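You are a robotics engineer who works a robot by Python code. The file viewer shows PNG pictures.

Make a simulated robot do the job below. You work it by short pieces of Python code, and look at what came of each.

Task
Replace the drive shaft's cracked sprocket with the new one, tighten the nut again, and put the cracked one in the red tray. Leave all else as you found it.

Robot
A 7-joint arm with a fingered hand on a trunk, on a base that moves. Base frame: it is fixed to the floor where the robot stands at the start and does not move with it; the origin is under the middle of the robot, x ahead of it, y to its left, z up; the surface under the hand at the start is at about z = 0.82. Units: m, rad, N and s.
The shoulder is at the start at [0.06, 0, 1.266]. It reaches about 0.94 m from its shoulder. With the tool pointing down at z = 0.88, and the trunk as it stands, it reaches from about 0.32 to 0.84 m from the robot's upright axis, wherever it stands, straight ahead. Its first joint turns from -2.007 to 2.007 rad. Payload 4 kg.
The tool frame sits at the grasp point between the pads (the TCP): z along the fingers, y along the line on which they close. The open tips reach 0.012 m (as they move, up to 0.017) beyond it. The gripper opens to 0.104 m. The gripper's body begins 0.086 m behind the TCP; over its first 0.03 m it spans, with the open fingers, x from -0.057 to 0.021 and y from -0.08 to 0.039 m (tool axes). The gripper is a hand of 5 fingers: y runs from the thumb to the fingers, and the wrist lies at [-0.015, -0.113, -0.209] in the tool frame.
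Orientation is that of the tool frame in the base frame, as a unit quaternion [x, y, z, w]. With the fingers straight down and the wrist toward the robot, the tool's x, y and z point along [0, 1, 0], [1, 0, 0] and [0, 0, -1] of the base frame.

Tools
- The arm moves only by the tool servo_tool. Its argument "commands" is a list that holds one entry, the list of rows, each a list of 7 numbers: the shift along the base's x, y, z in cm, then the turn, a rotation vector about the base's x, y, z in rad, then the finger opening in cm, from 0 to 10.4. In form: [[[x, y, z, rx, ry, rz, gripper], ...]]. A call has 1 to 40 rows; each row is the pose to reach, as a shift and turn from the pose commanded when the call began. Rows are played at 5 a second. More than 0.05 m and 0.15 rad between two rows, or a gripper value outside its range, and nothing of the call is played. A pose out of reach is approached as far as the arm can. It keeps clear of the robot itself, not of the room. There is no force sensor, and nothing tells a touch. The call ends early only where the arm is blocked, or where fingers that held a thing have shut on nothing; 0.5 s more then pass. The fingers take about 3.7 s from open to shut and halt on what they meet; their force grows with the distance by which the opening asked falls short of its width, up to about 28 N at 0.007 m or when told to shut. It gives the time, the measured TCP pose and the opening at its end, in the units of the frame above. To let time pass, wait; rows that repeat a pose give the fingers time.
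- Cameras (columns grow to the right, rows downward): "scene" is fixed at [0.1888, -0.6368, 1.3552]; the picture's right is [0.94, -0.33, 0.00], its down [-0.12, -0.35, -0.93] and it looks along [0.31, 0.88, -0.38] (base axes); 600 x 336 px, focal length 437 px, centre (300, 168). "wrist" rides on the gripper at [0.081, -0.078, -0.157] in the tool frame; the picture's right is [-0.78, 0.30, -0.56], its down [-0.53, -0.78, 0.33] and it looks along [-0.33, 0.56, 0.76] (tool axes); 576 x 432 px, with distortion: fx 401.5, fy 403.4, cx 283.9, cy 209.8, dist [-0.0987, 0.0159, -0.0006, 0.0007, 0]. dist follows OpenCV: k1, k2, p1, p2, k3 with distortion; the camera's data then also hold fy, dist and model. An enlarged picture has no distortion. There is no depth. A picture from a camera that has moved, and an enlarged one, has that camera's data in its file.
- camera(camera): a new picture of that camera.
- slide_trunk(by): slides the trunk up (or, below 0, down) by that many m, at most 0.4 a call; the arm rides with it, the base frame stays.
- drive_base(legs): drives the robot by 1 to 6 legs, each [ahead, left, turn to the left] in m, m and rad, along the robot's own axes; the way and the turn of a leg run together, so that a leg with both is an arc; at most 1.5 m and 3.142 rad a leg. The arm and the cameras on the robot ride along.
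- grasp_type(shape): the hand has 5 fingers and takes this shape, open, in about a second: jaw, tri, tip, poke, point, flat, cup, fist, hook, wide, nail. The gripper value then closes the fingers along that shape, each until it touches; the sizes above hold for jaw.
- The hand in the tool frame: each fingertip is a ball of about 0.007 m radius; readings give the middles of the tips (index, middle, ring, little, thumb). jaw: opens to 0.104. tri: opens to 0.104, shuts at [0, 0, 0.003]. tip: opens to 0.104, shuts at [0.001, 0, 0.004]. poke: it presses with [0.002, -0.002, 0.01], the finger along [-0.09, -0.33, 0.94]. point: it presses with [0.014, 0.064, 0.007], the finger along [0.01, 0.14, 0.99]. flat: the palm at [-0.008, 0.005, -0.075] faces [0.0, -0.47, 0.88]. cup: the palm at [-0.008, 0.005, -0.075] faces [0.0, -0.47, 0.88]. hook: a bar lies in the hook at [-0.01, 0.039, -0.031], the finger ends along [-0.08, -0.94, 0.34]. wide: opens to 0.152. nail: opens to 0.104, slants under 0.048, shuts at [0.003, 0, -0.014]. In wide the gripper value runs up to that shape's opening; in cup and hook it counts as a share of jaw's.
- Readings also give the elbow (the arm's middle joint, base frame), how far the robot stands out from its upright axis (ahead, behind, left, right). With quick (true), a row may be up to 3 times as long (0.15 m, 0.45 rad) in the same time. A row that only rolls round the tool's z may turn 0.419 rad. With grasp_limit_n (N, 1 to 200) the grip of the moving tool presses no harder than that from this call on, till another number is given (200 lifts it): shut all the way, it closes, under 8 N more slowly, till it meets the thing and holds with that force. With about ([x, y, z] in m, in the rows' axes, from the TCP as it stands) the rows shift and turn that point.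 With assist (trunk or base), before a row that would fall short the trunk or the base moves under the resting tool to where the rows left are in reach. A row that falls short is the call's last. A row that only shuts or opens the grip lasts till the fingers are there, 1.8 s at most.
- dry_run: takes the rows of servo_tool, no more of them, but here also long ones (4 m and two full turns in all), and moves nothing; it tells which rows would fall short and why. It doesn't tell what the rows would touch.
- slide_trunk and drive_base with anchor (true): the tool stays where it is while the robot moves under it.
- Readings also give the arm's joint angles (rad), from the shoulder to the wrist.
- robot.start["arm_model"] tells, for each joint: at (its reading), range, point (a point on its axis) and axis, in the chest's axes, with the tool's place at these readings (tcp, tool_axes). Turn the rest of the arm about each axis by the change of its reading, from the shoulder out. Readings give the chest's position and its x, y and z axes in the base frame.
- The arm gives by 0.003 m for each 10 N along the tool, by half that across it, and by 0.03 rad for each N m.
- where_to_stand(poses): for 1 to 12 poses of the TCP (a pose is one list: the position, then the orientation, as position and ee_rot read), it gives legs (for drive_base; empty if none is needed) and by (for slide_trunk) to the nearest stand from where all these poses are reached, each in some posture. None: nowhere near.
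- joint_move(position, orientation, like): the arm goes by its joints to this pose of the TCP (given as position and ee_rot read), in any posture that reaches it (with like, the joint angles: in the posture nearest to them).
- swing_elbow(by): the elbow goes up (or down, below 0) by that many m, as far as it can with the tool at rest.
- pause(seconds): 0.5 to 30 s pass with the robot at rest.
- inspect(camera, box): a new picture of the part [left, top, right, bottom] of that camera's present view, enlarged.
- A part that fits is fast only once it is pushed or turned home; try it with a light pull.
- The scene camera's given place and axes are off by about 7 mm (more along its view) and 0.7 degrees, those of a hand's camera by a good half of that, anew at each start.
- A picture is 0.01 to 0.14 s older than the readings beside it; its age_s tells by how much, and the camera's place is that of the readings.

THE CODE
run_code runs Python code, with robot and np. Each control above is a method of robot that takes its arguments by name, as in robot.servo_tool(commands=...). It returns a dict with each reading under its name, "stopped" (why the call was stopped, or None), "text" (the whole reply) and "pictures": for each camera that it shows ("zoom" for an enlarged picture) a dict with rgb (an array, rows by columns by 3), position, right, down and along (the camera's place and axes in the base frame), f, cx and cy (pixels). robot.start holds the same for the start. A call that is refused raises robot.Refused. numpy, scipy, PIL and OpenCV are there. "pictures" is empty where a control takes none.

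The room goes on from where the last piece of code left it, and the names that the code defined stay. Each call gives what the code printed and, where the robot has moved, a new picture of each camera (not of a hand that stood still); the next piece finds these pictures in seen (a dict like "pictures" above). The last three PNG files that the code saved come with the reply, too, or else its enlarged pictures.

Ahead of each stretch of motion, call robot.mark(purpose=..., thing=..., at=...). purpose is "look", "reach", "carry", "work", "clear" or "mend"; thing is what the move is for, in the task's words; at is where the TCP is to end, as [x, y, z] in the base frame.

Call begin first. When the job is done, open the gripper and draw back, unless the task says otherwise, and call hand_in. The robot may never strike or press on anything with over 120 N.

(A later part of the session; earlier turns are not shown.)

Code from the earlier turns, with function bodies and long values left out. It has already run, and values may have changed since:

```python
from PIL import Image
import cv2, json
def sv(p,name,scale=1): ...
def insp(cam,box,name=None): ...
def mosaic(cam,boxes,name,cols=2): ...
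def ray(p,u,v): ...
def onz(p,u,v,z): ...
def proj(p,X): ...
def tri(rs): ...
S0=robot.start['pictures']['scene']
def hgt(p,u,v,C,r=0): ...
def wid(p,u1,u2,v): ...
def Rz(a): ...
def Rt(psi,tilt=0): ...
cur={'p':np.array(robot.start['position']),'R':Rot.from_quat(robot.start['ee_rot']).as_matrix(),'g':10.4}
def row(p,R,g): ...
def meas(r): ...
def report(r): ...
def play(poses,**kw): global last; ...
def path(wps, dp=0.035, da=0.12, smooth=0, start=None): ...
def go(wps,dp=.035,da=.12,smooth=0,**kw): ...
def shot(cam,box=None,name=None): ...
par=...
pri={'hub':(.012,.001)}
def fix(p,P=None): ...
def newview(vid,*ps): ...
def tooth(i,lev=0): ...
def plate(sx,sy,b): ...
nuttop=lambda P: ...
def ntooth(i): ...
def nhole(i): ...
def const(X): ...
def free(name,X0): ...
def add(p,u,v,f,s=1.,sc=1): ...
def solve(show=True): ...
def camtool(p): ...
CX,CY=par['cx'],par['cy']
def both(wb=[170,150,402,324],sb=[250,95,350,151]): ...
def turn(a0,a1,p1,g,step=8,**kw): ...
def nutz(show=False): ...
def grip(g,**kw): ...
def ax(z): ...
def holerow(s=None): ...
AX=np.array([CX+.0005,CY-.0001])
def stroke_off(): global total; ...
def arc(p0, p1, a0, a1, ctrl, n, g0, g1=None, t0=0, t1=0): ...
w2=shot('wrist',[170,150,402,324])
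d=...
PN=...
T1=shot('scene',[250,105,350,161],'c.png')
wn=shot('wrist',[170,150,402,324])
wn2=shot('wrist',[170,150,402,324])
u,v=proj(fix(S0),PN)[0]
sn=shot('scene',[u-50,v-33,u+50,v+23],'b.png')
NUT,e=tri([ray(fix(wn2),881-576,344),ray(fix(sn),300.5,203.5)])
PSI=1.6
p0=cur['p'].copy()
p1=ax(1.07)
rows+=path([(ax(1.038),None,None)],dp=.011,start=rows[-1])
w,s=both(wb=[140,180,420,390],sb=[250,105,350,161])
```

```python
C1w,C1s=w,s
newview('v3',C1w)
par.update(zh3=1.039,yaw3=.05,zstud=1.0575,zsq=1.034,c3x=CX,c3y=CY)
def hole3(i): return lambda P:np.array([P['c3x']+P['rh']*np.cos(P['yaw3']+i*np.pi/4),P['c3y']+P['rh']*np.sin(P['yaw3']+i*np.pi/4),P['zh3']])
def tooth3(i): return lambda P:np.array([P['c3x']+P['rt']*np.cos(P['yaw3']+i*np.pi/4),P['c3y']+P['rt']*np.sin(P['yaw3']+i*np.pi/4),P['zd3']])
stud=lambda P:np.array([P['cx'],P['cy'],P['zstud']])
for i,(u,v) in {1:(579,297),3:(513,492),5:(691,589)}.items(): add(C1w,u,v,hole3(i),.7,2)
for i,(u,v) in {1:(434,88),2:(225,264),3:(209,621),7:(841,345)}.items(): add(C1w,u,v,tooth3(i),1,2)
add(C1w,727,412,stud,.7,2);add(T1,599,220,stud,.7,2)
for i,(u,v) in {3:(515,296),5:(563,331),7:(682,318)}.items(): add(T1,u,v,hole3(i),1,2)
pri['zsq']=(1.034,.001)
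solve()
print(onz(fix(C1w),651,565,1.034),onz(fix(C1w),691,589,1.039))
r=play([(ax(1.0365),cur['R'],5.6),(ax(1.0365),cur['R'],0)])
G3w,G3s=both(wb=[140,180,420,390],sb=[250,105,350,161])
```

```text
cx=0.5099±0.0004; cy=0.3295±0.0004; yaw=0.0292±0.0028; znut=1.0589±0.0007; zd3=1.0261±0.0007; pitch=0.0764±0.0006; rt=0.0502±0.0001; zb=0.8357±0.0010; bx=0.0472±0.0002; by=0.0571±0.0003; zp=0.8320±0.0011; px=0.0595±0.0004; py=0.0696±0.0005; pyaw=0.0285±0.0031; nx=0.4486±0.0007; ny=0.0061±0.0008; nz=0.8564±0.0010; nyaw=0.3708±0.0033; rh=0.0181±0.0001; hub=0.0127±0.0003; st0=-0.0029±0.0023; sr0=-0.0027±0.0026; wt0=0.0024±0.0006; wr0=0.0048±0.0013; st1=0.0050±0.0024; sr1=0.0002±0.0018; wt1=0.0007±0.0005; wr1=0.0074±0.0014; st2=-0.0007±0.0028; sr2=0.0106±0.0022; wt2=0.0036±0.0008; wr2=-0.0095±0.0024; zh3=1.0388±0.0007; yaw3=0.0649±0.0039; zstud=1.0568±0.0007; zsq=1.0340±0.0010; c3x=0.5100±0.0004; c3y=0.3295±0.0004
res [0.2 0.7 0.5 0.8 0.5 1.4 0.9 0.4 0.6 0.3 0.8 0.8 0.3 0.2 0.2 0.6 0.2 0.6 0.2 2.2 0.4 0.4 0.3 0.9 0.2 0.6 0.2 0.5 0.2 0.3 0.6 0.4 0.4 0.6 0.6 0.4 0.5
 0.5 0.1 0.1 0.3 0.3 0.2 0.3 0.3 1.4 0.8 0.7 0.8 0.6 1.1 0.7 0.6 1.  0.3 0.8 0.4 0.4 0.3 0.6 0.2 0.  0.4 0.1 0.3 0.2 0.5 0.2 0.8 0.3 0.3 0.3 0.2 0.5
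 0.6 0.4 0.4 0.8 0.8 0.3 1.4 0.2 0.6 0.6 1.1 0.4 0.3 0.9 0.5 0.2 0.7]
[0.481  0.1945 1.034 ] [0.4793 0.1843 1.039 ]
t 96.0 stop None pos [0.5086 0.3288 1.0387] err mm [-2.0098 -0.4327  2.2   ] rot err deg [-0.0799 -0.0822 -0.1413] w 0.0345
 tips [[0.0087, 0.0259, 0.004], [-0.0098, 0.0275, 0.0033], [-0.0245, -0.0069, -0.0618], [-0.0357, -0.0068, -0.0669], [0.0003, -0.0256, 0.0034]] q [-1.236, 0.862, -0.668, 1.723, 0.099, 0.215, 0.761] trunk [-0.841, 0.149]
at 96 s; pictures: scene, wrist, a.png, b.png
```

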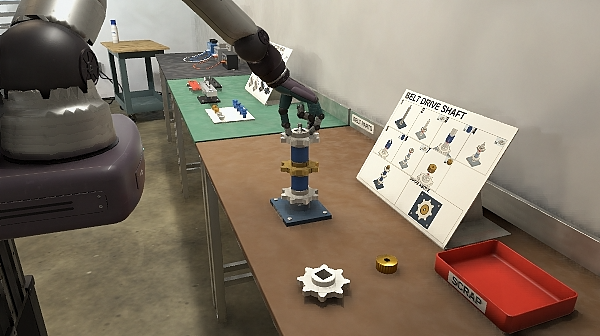

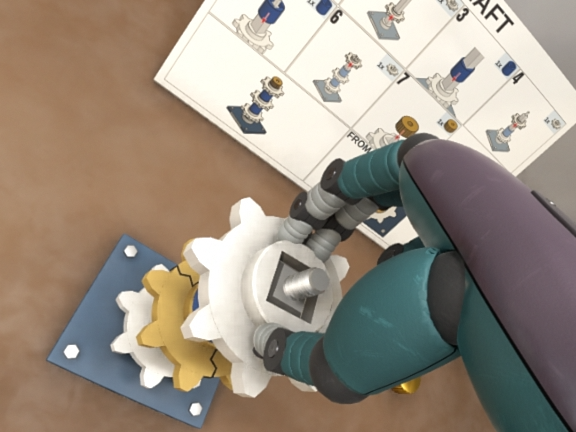

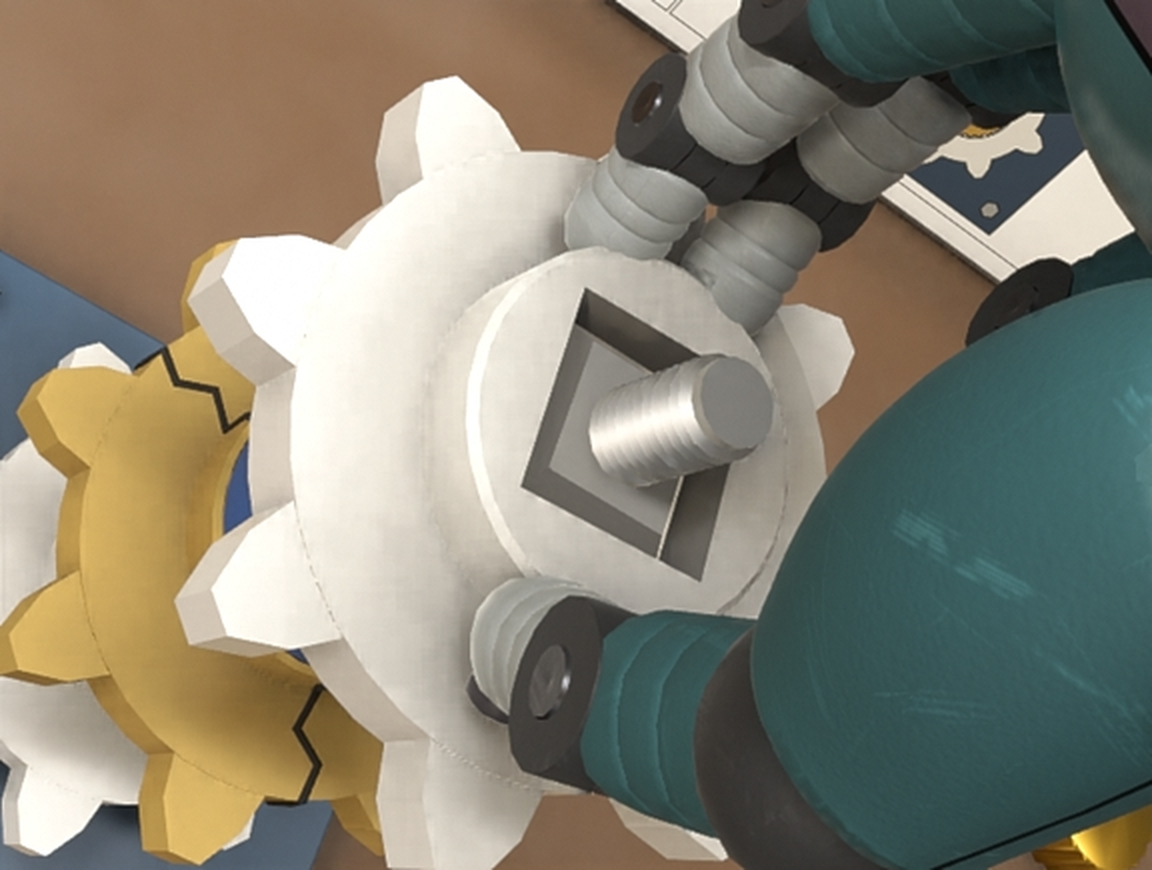

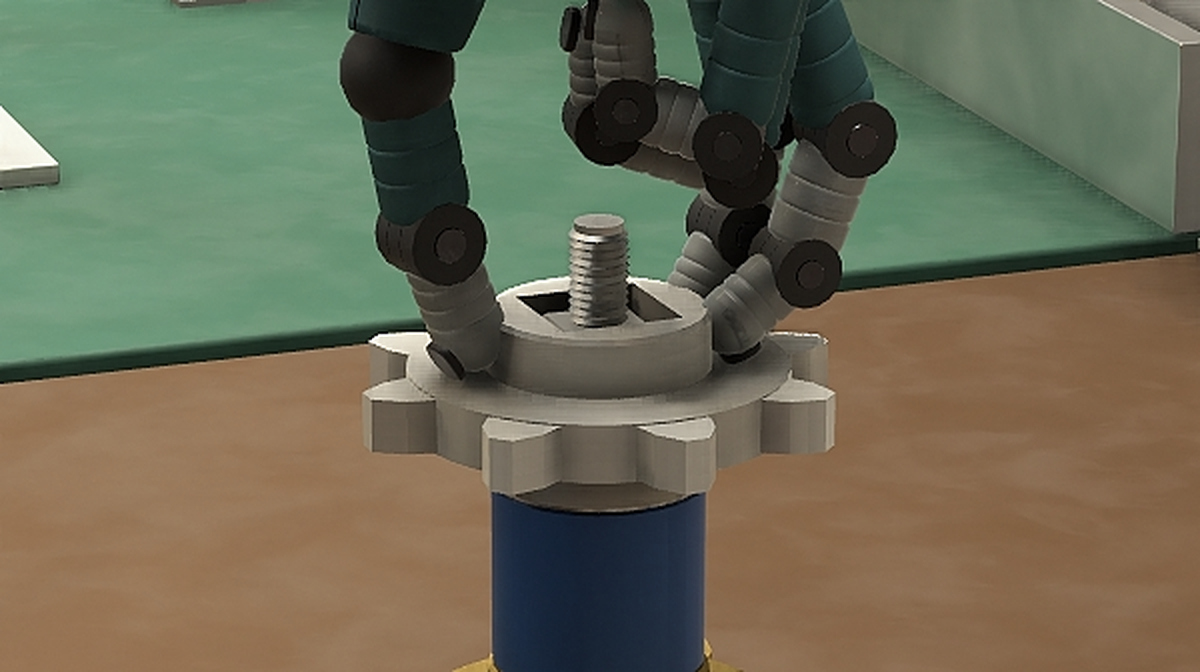

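```python
PS=np.array([.45,.15,.857])
robot.mark(purpose='carry',thing='top sprocket',at=list(PS))
WB=[140,180,420,390]
r=go([(ax(1.045),Rt(PSI-2),None),(ax(1.057),None,None)],dp=.004)
w,s=both(wb=WB,sb=[250,105,350,161])
```

```text
t 97.9 stop None pos [0.5093 0.328  1.0577] err mm [-1.3098 -1.2327  0.7   ] rot err deg [0.0006 0.162  0.157 ] w 0.0339
 tips [[0.0087, 0.0259, 0.004], [-0.0098, 0.0275, 0.0033], [-0.0251, -0.0053, -0.0655], [-0.0365, -0.005, -0.0701], [0.0003, -0.0256, 0.0034]] q [-1.265, 0.829, -0.707, 1.717, 0.098, 0.272, 0.775] trunk [-0.841, 0.149]
at 98 s; pictures: scene, wrist, a.png, b.png
```

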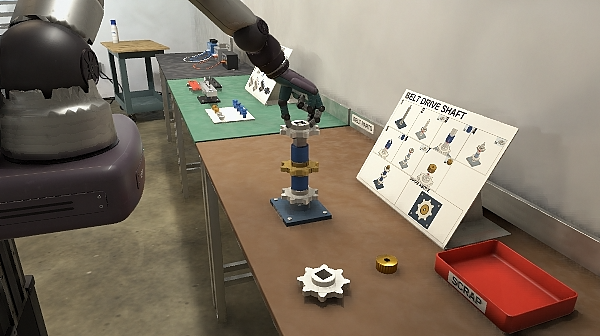

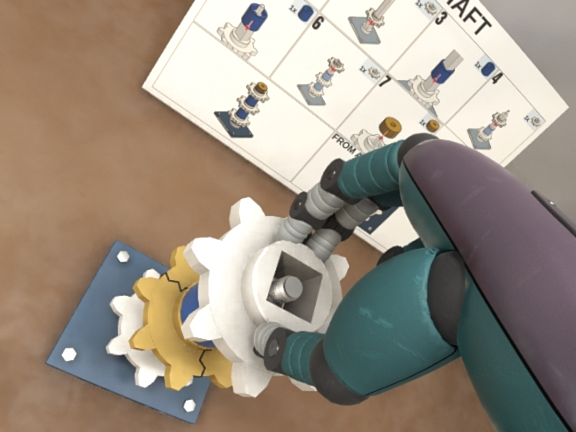

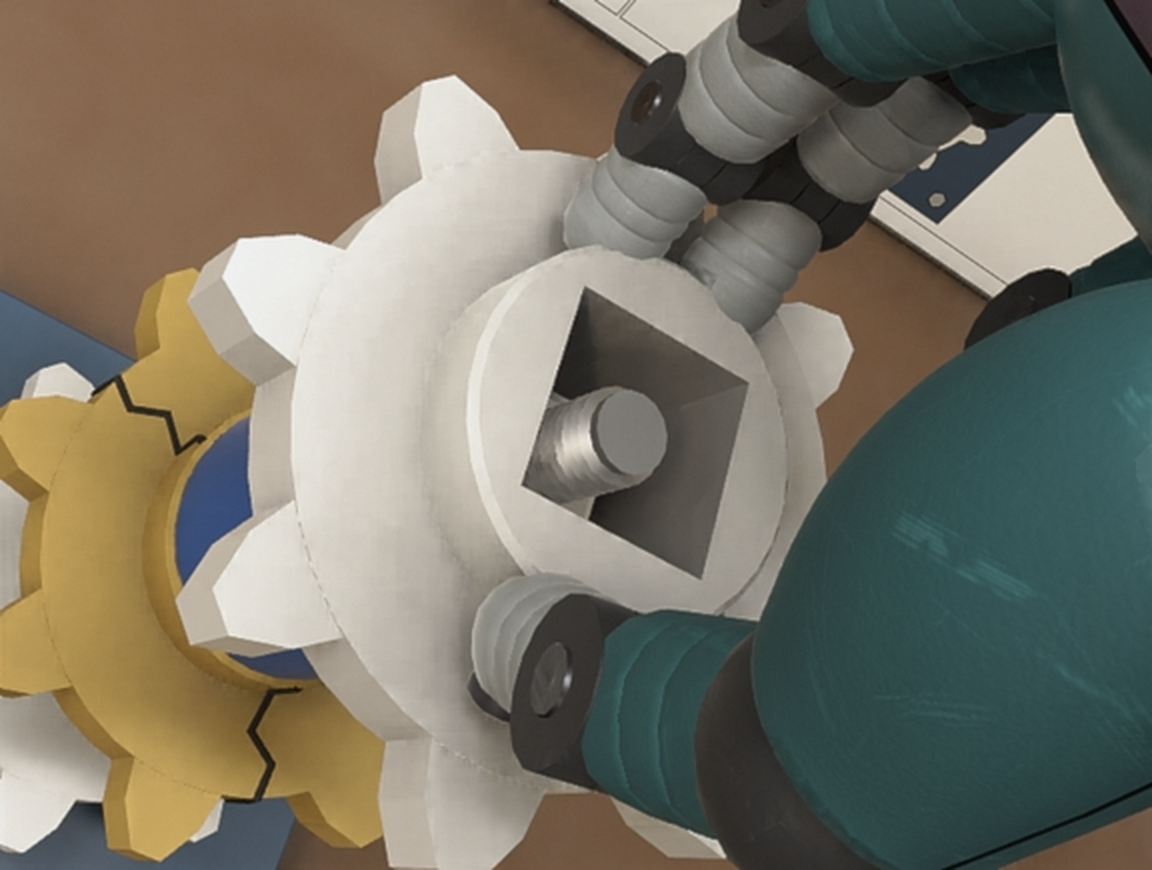

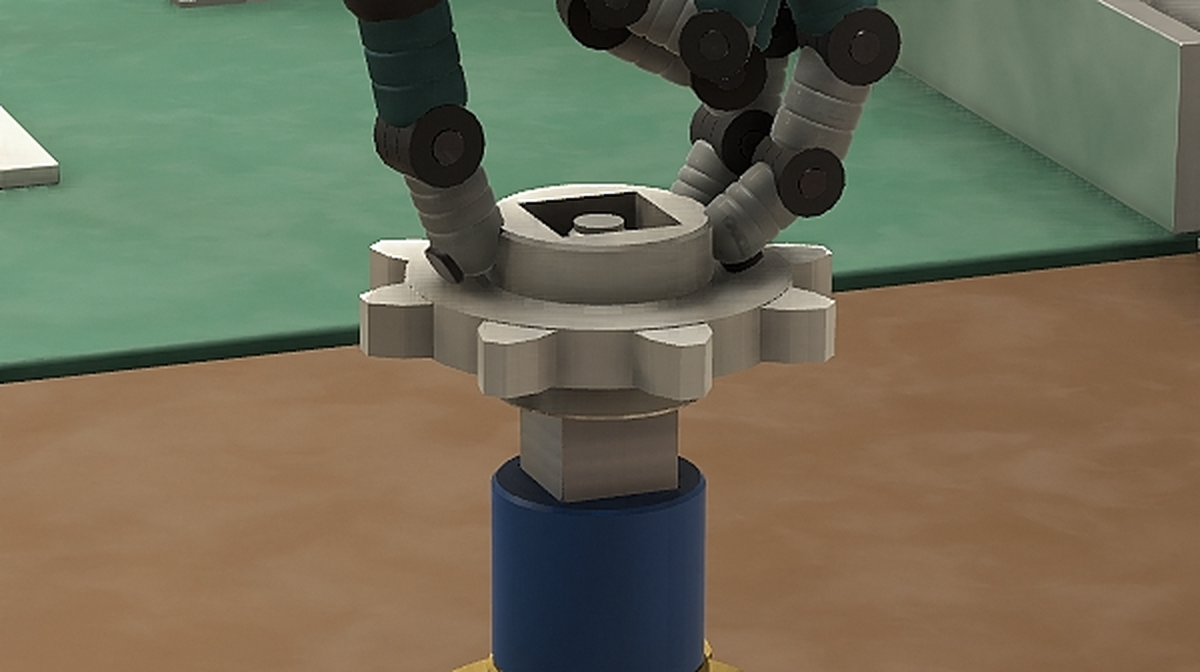

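```python
REF3=(w,s,dict(cur))
rows=path([(ax(1.075),None,None,.005),(ax(1.10),None,None,.013)])
p0=rows[-1][0];p1=PS+[0,0,.012]
rr=arc(p0,p1,PSI-2,PSI-2,[p0+[-.025,-.08,.05],p1+[0,0,.22]],14,0)
print([(round(float(np.hypot(*(q[0][:2]-AX))),3),round(float(q[0][2]),3)) for q in rr])
rows+=rr+path([(PS-[0,0,.0025],None,None)],dp=.005,start=rr[-1])
r=play(rows)
def sbox(P,dz=0):
    u,v=proj(fix(S0),np.array(P)+[0,0,dz])[0]; u=int(np.clip(u,50,550));v=int(np.clip(v,28,308));return [u-50,v-28,u+50,v+28]
w,s=both(wb=WB,sb=sbox(PS,-.01))
```

```text
[(0.011, 1.106), (0.025, 1.112), (0.043, 1.116), (0.063, 1.116), (0.084, 1.112), (0.105, 1.102), (0.126, 1.086), (0.145, 1.063), (0.16, 1.035), (0.172, 1.001), (0.181, 0.966), (0.186, 0.93), (0.189, 0.897), (0.189, 0.869)]
t 103.0 stop None pos [0.448  0.1513 0.8557] err mm [-2.   1.3  1.2] rot err deg [0.0006 0.162  0.157 ] w 0.0335
 tips [[0.0106, 0.0256, 0.0049], [-0.0098, 0.0275, 0.0033], [-0.0241, -0.0042, -0.0652], [-0.0366, -0.0042, -0.0711], [0.0003, -0.0256, 0.0034]] q [-0.916, 1.211, -0.454, 2.056, 0.087, -0.548, 0.764] trunk [-0.841, 0.149]
at 103 s; pictures: scene, wrist, a.png, b.png
```

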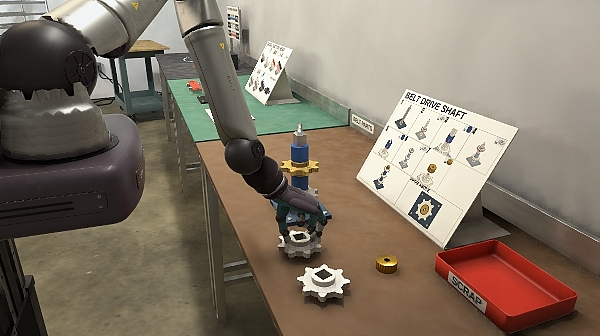

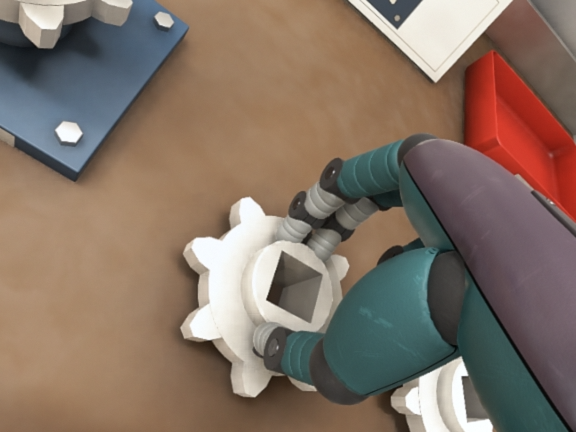

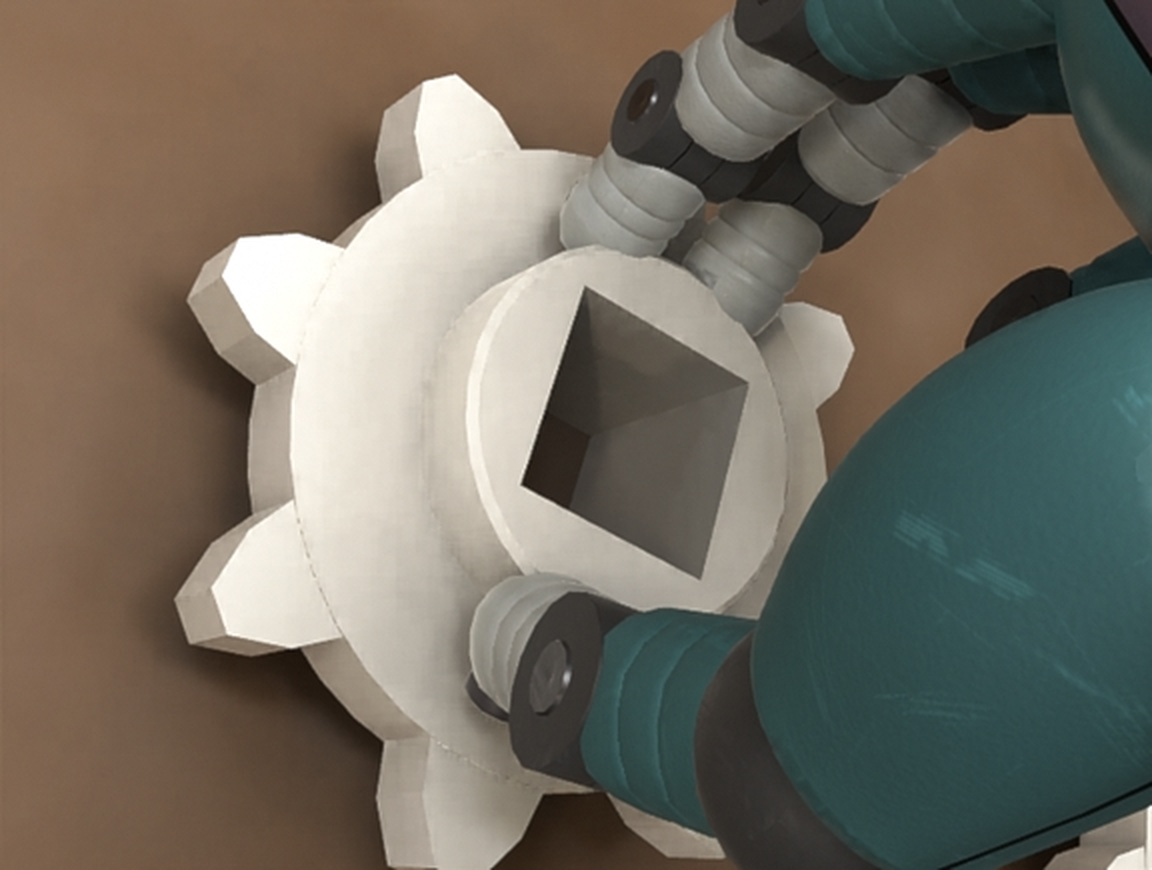

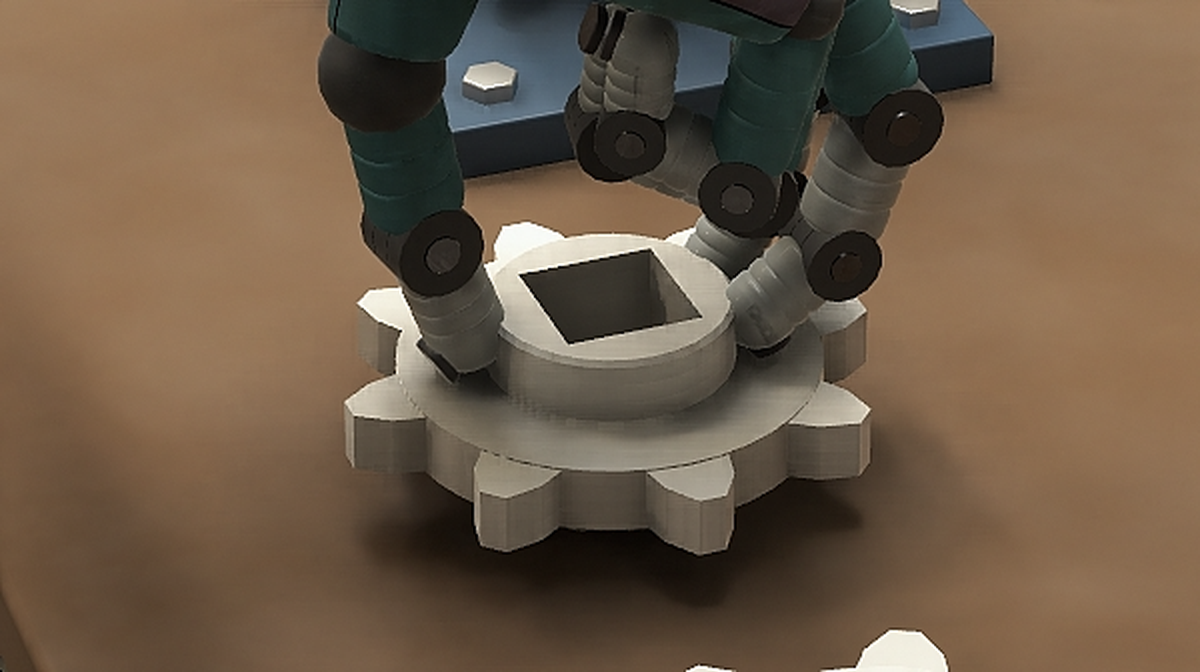

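```python
PARK3=dict(cur)
robot.mark(purpose='clear',thing='top sprocket',at=list(PS+[0,0,.05]))
grip(6.2)
P3w,P3s=both(wb=WB,sb=sbox(PS,-.01))
T2=shot('scene',[250,115,350,171],'c.png')
```

```text
t 104.8 stop None pos [0.4479 0.1513 0.8556] err mm [-2.1  1.3  1.1] rot err deg [-0.0807  0.0813  0.1571] w 0.0624
 tips [[0.0098, 0.0385, 0.0035], [-0.009, 0.0389, 0.0042], [-0.0248, -0.0072, -0.0551], [-0.0369, -0.0085, -0.0629], [-0.0002, -0.0395, 0.0026]] q [-0.916, 1.211, -0.454, 2.056, 0.087, -0.546, 0.764] trunk [-0.841, 0.149]
at 105 s; pictures: scene, wrist, a.png, b.png, c.png
```

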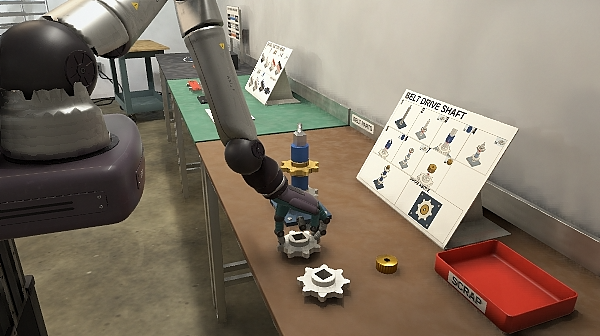

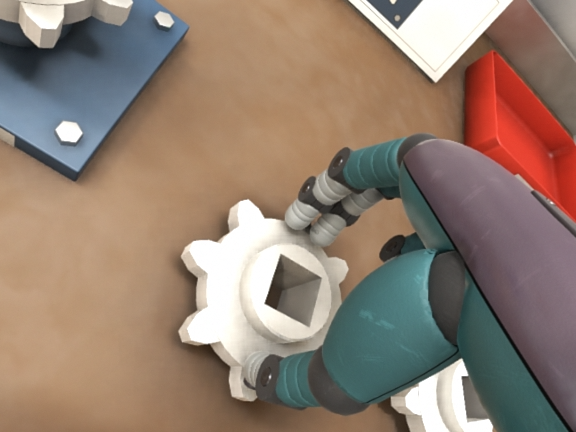

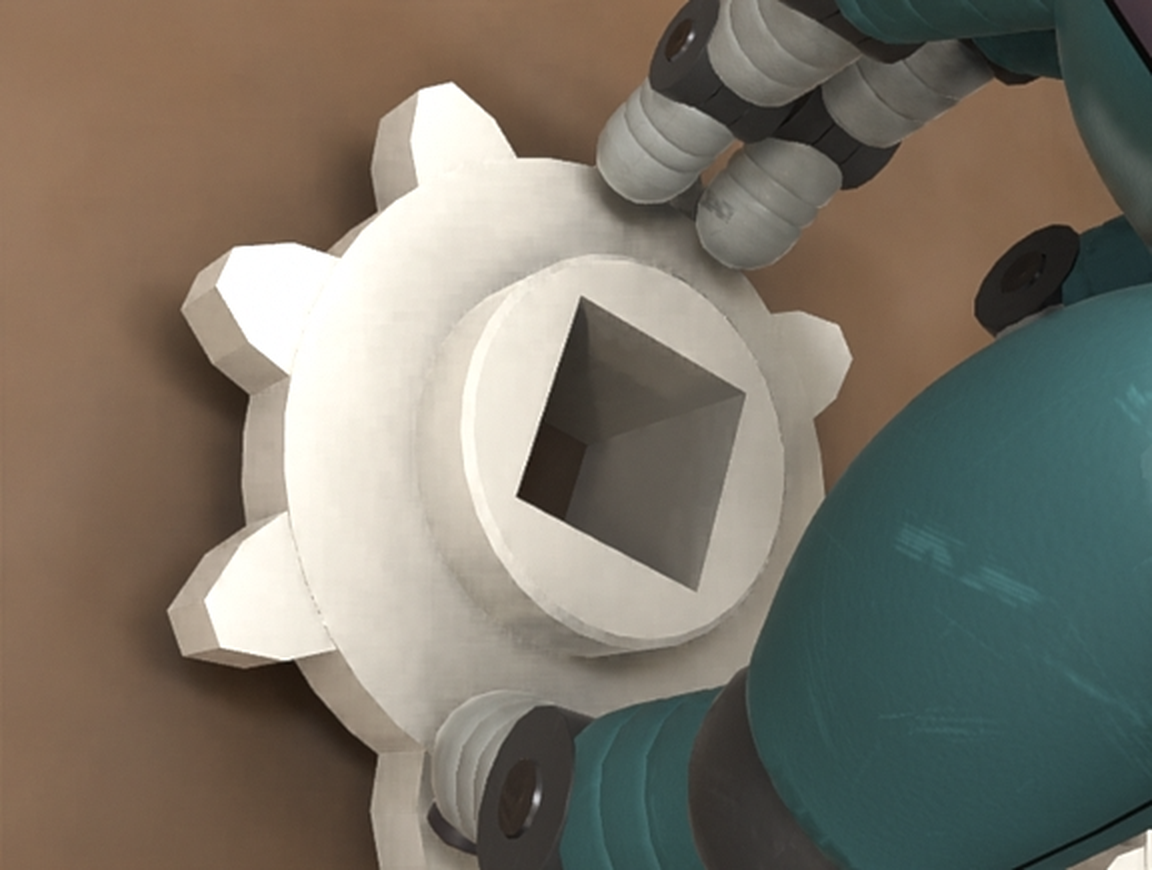

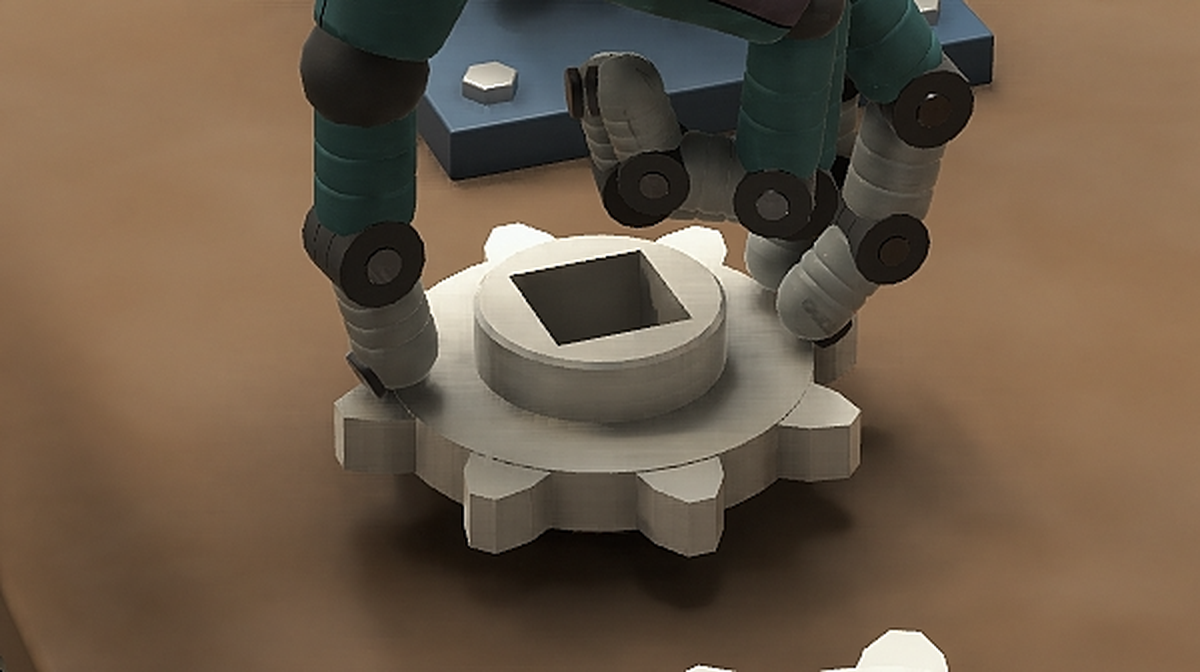

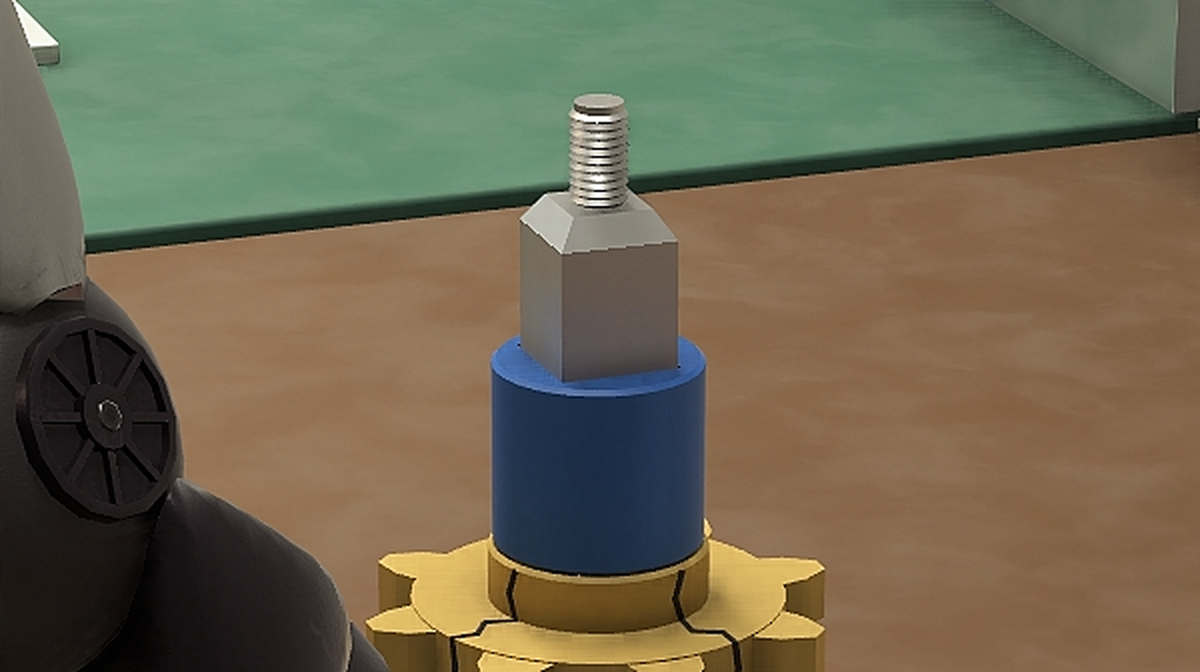

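```python
robot.mark(purpose='reach',thing='upper spacer',at=[CX,CY,.995])
p0=cur['p'].copy();p1=ax(1.045)
rows=arc(p0,p1,PSI-2,PSI,[p0+[0,0,.27],p1+[0,-.02,.16]],15,6.2)
print([(round(float(np.hypot(*(q[0][:2]-AX))),3),round(float(q[0][2]),3)) for q in rows], max(np.linalg.norm(rows[i+1][0]-rows[i][0]) for i in range(len(rows)-1)))
rows+=path([(ax(.993),None,None)],dp=.013,start=rows[-1])
r=play(rows)
w,s=both(wb=WB,sb=[250,115,350,171])
```

```text
[(0.188, 0.886), (0.185, 0.923), (0.179, 0.964), (0.168, 1.005), (0.153, 1.043), (0.134, 1.076), (0.113, 1.101), (0.09, 1.118), (0.069, 1.126), (0.048, 1.125), (0.031, 1.116), (0.018, 1.101), (0.009, 1.083), (0.003, 1.063), (0.0, 1.045)] 0.042313403279415095
t 109.3 stop None pos [0.5096 0.3282 0.9935] err mm [-1.0098 -1.0327  0.5   ] rot err deg [0.0799 0.0822 0.1828] w 0.0621
 tips [[0.0098, 0.0385, 0.0035], [-0.0092, 0.0376, 0.0042], [-0.0248, -0.0072, -0.0551], [-0.0369, -0.0088, -0.0609], [-0.0002, -0.0395, 0.0026]] q [-1.203, 0.96, -0.623, 1.709, 0.096, 0.131, 0.801] trunk [-0.841, 0.149]
at 109 s; pictures: scene, wrist, a.png, b.png
```

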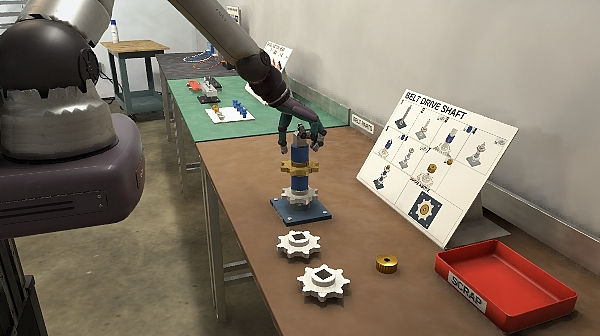

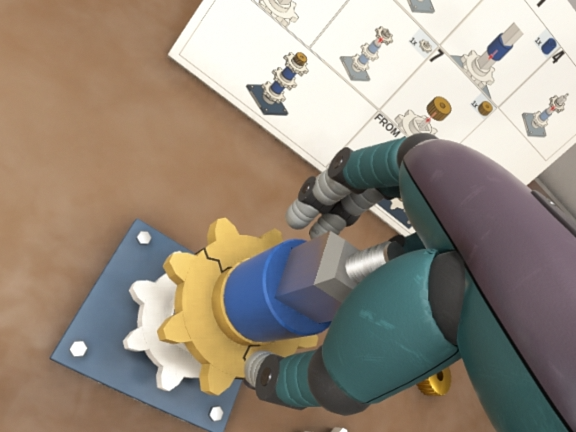

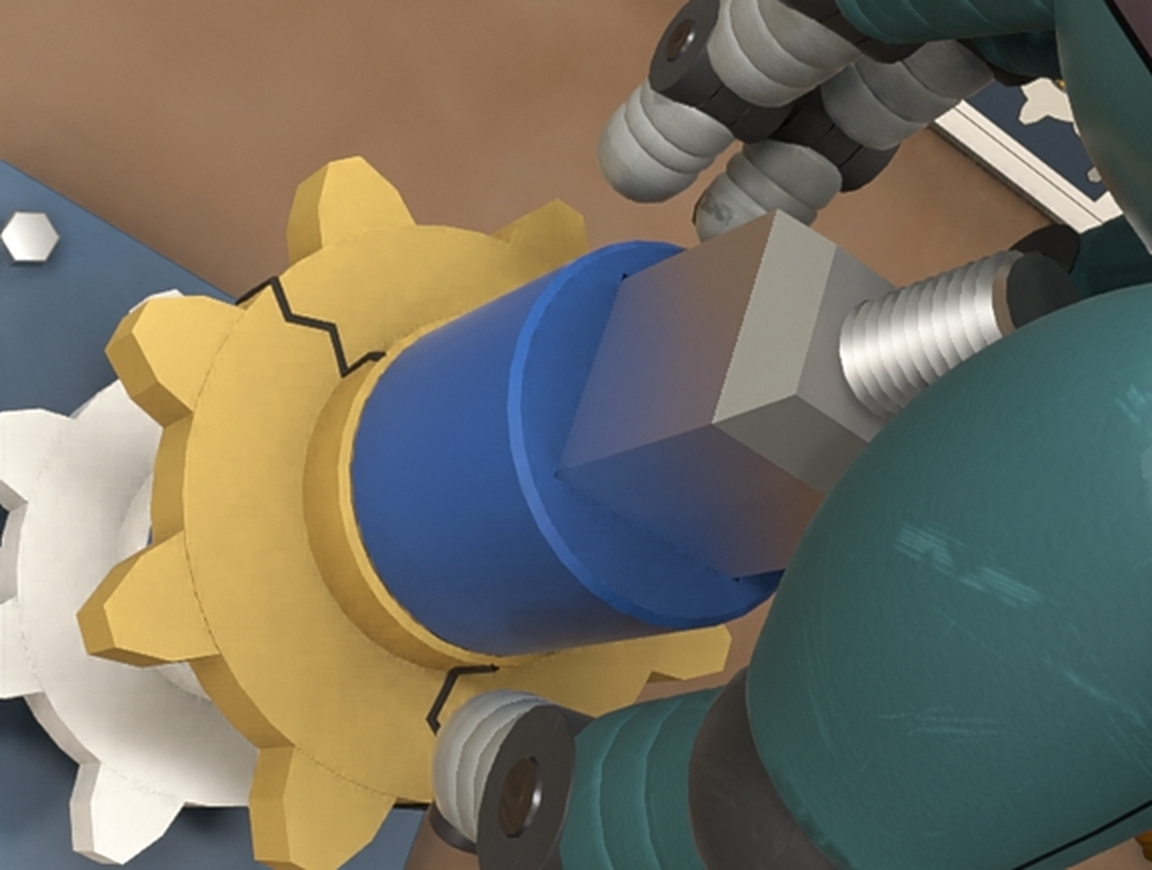

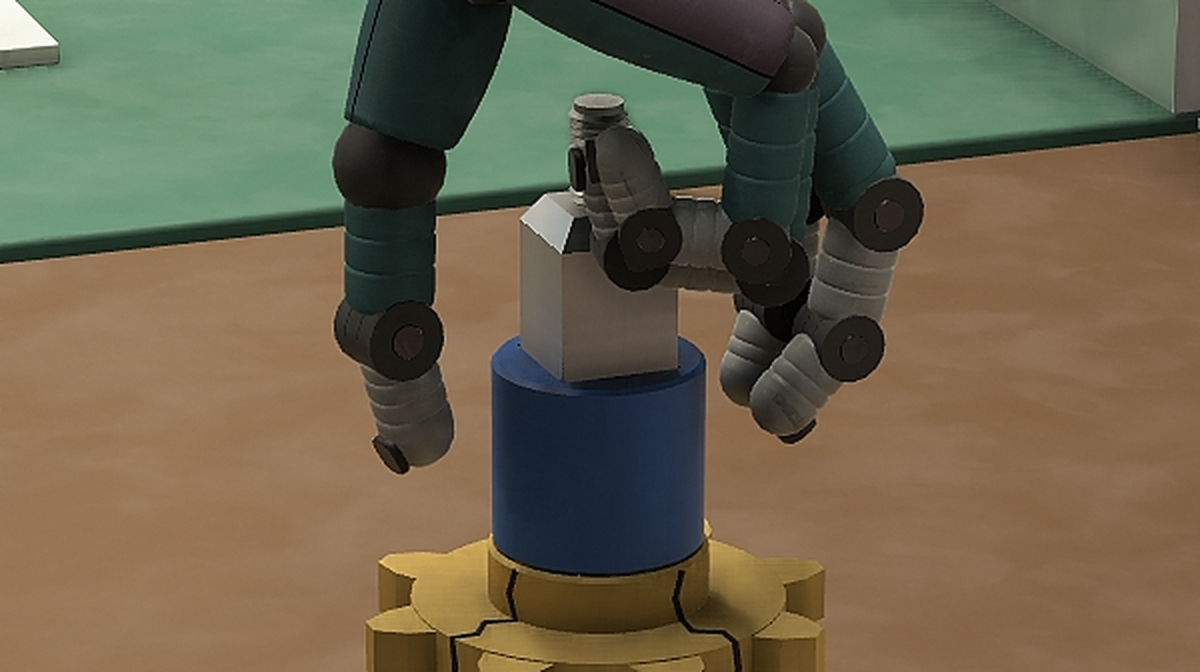

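```python
D1w=w
grip(0)
G2w=shot('wrist',WB);H1=shot('scene',[250,95,350,151],'c.png')
PP=np.array([.57,.14,.851])
robot.mark(purpose='carry',thing='upper spacer',at=list(PP))
r=go([(ax(1.003),None,None,.005),(ax(1.035),None,None,.008)])
w=shot('wrist',WB);s=shot('scene',[250,105,350,161],'b.png')
Image.fromarray(np.hstack([G2w['rgb'],w['rgb']])).save('a.png')
```

```text
t 111.4 stop None pos [0.5094 0.3281 0.9934] err mm [-1.2098 -1.1327  0.4   ] rot err deg [0.0799 0.0822 0.1828] w 0.0341
 tips [[0.0089, 0.0239, 0.0044], [-0.0088, 0.0245, 0.0043], [-0.0246, -0.0067, -0.0631], [-0.0357, -0.0066, -0.0687], [-0.0005, -0.0272, 0.0027]] q [-1.203, 0.96, -0.623, 1.709, 0.098, 0.131, 0.803] trunk [-0.841, 0.149]
t 113.1 stop None pos [0.5097 0.33   1.0357] err mm [-0.9098  0.7673  0.7   ] rot err deg [-0.0023  0.162   0.1828] w 0.0326
 tips [[0.0089, 0.0239, 0.0044], [-0.0083, 0.0249, 0.0045], [-0.025, -0.0037, -0.0659], [-0.0372, -0.0064, -0.0707], [-0.0002, -0.0259, 0.0036]] q [-1.225, 0.862, -0.656, 1.723, 0.077, 0.206, 0.777] trunk [-0.841, 0.149]
at 113 s; pictures: scene, wrist, c.png, b.png, a.png
```

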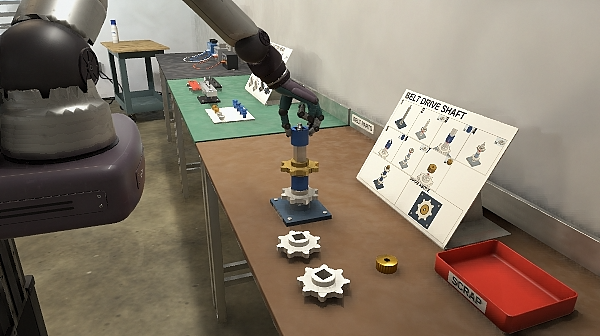

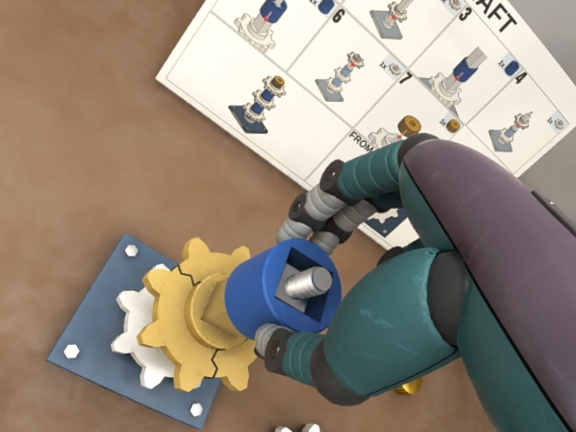

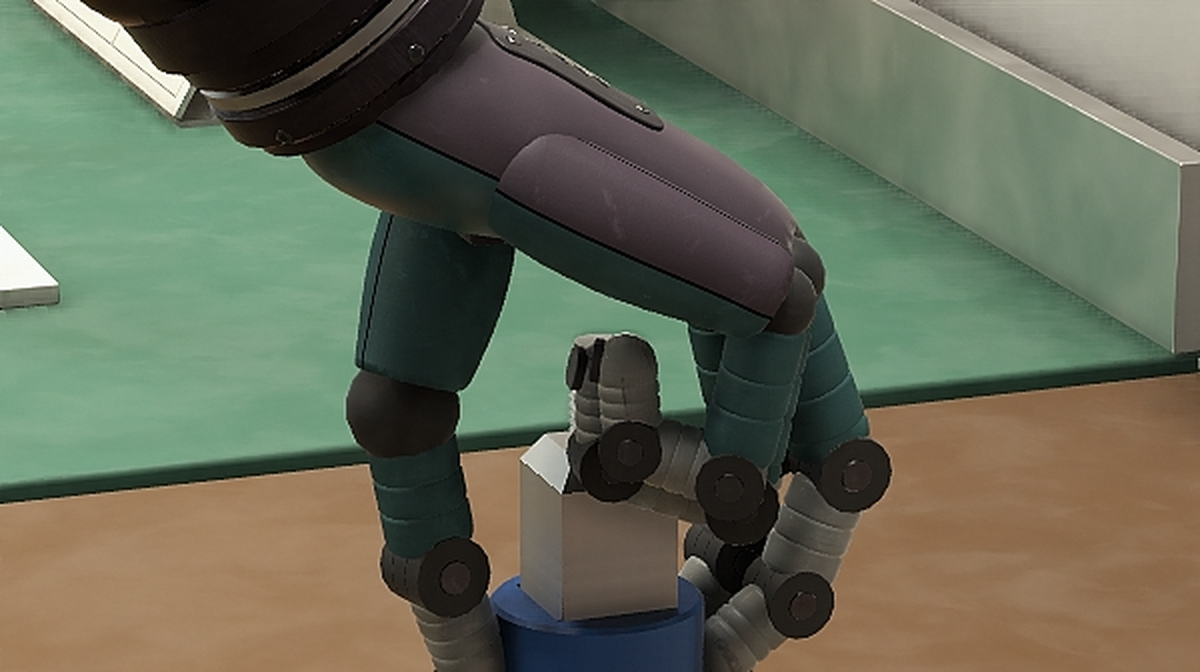

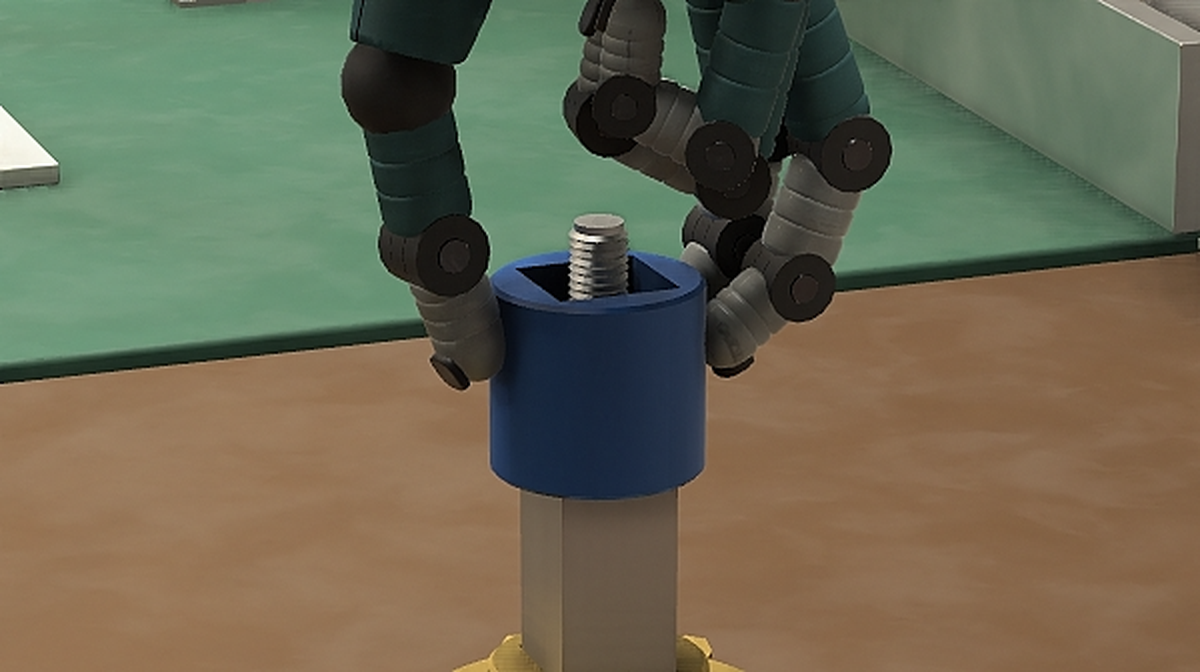

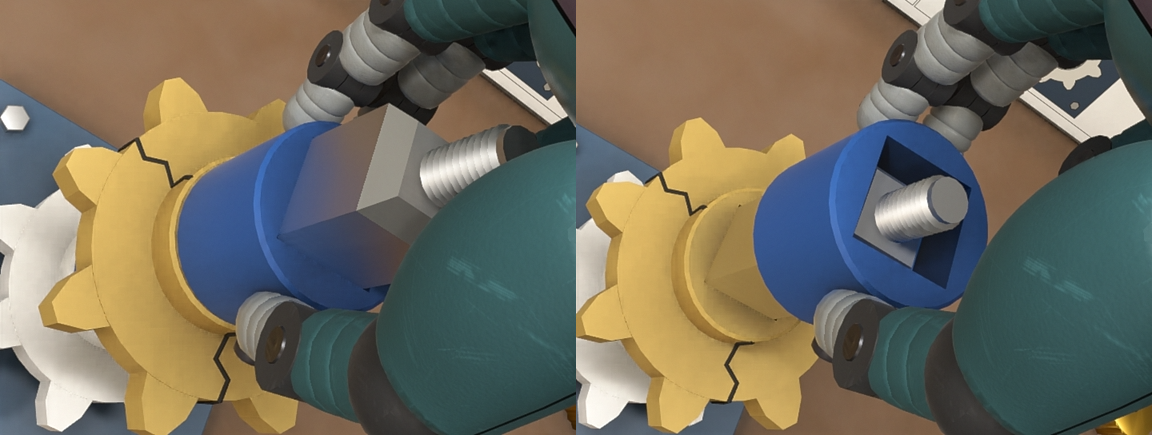

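```python
REF2=(w,s,dict(cur))
rows=path([(ax(1.067),None,None,.008),(ax(1.096),None,None,.015)])
p0=rows[-1][0];p1=PP+[0,0,.012]
rr=arc(p0,p1,PSI,PSI,[p0+[.025,-.08,.05],p1+[0,0,.2]],13,0)
rows+=rr+path([(PP-[0,0,.0015],None,None)],dp=.005,start=rr[-1])
r=play(rows)
PARK2=dict(cur)
w=shot('wrist',WB)
robot.mark(purpose='clear',thing='upper spacer',at=list(PP+[0,0,.05]))
grip(6.2)
P2w,P2s=both(wb=WB,sb=sbox(PP,-.01))
sv(w,'c.png')
```

```text
t 118.0 stop None pos [0.5678 0.1398 0.8519] err mm [-2.2 -0.2  2.4] rot err deg [0.0799 0.0822 0.1828] w 0.0337
 tips [[0.0089, 0.0239, 0.0044], [-0.0091, 0.0251, 0.003], [-0.025, -0.0037, -0.0659], [-0.0372, -0.0064, -0.0707], [0.0005, -0.027, 0.0021]] q [-0.534, 1.197, -0.286, 1.717, 0.037, -0.347, 0.44] trunk [-0.841, 0.149]
t 119.5 stop None pos [0.5677 0.1398 0.8504] err mm [-2.3 -0.2  0.9] rot err deg [0.     0.     0.1828] w 0.061
 tips [[0.0086, 0.0381, 0.0036], [-0.0089, 0.0379, 0.0048], [-0.0247, -0.0071, -0.0561], [-0.0367, -0.0097, -0.062], [-0.0008, -0.0383, 0.0028]] q [-0.534, 1.197, -0.286, 1.717, 0.037, -0.347, 0.44] trunk [-0.841, 0.149]
at 120 s; pictures: scene, wrist, a.png, b.png, c.png
```

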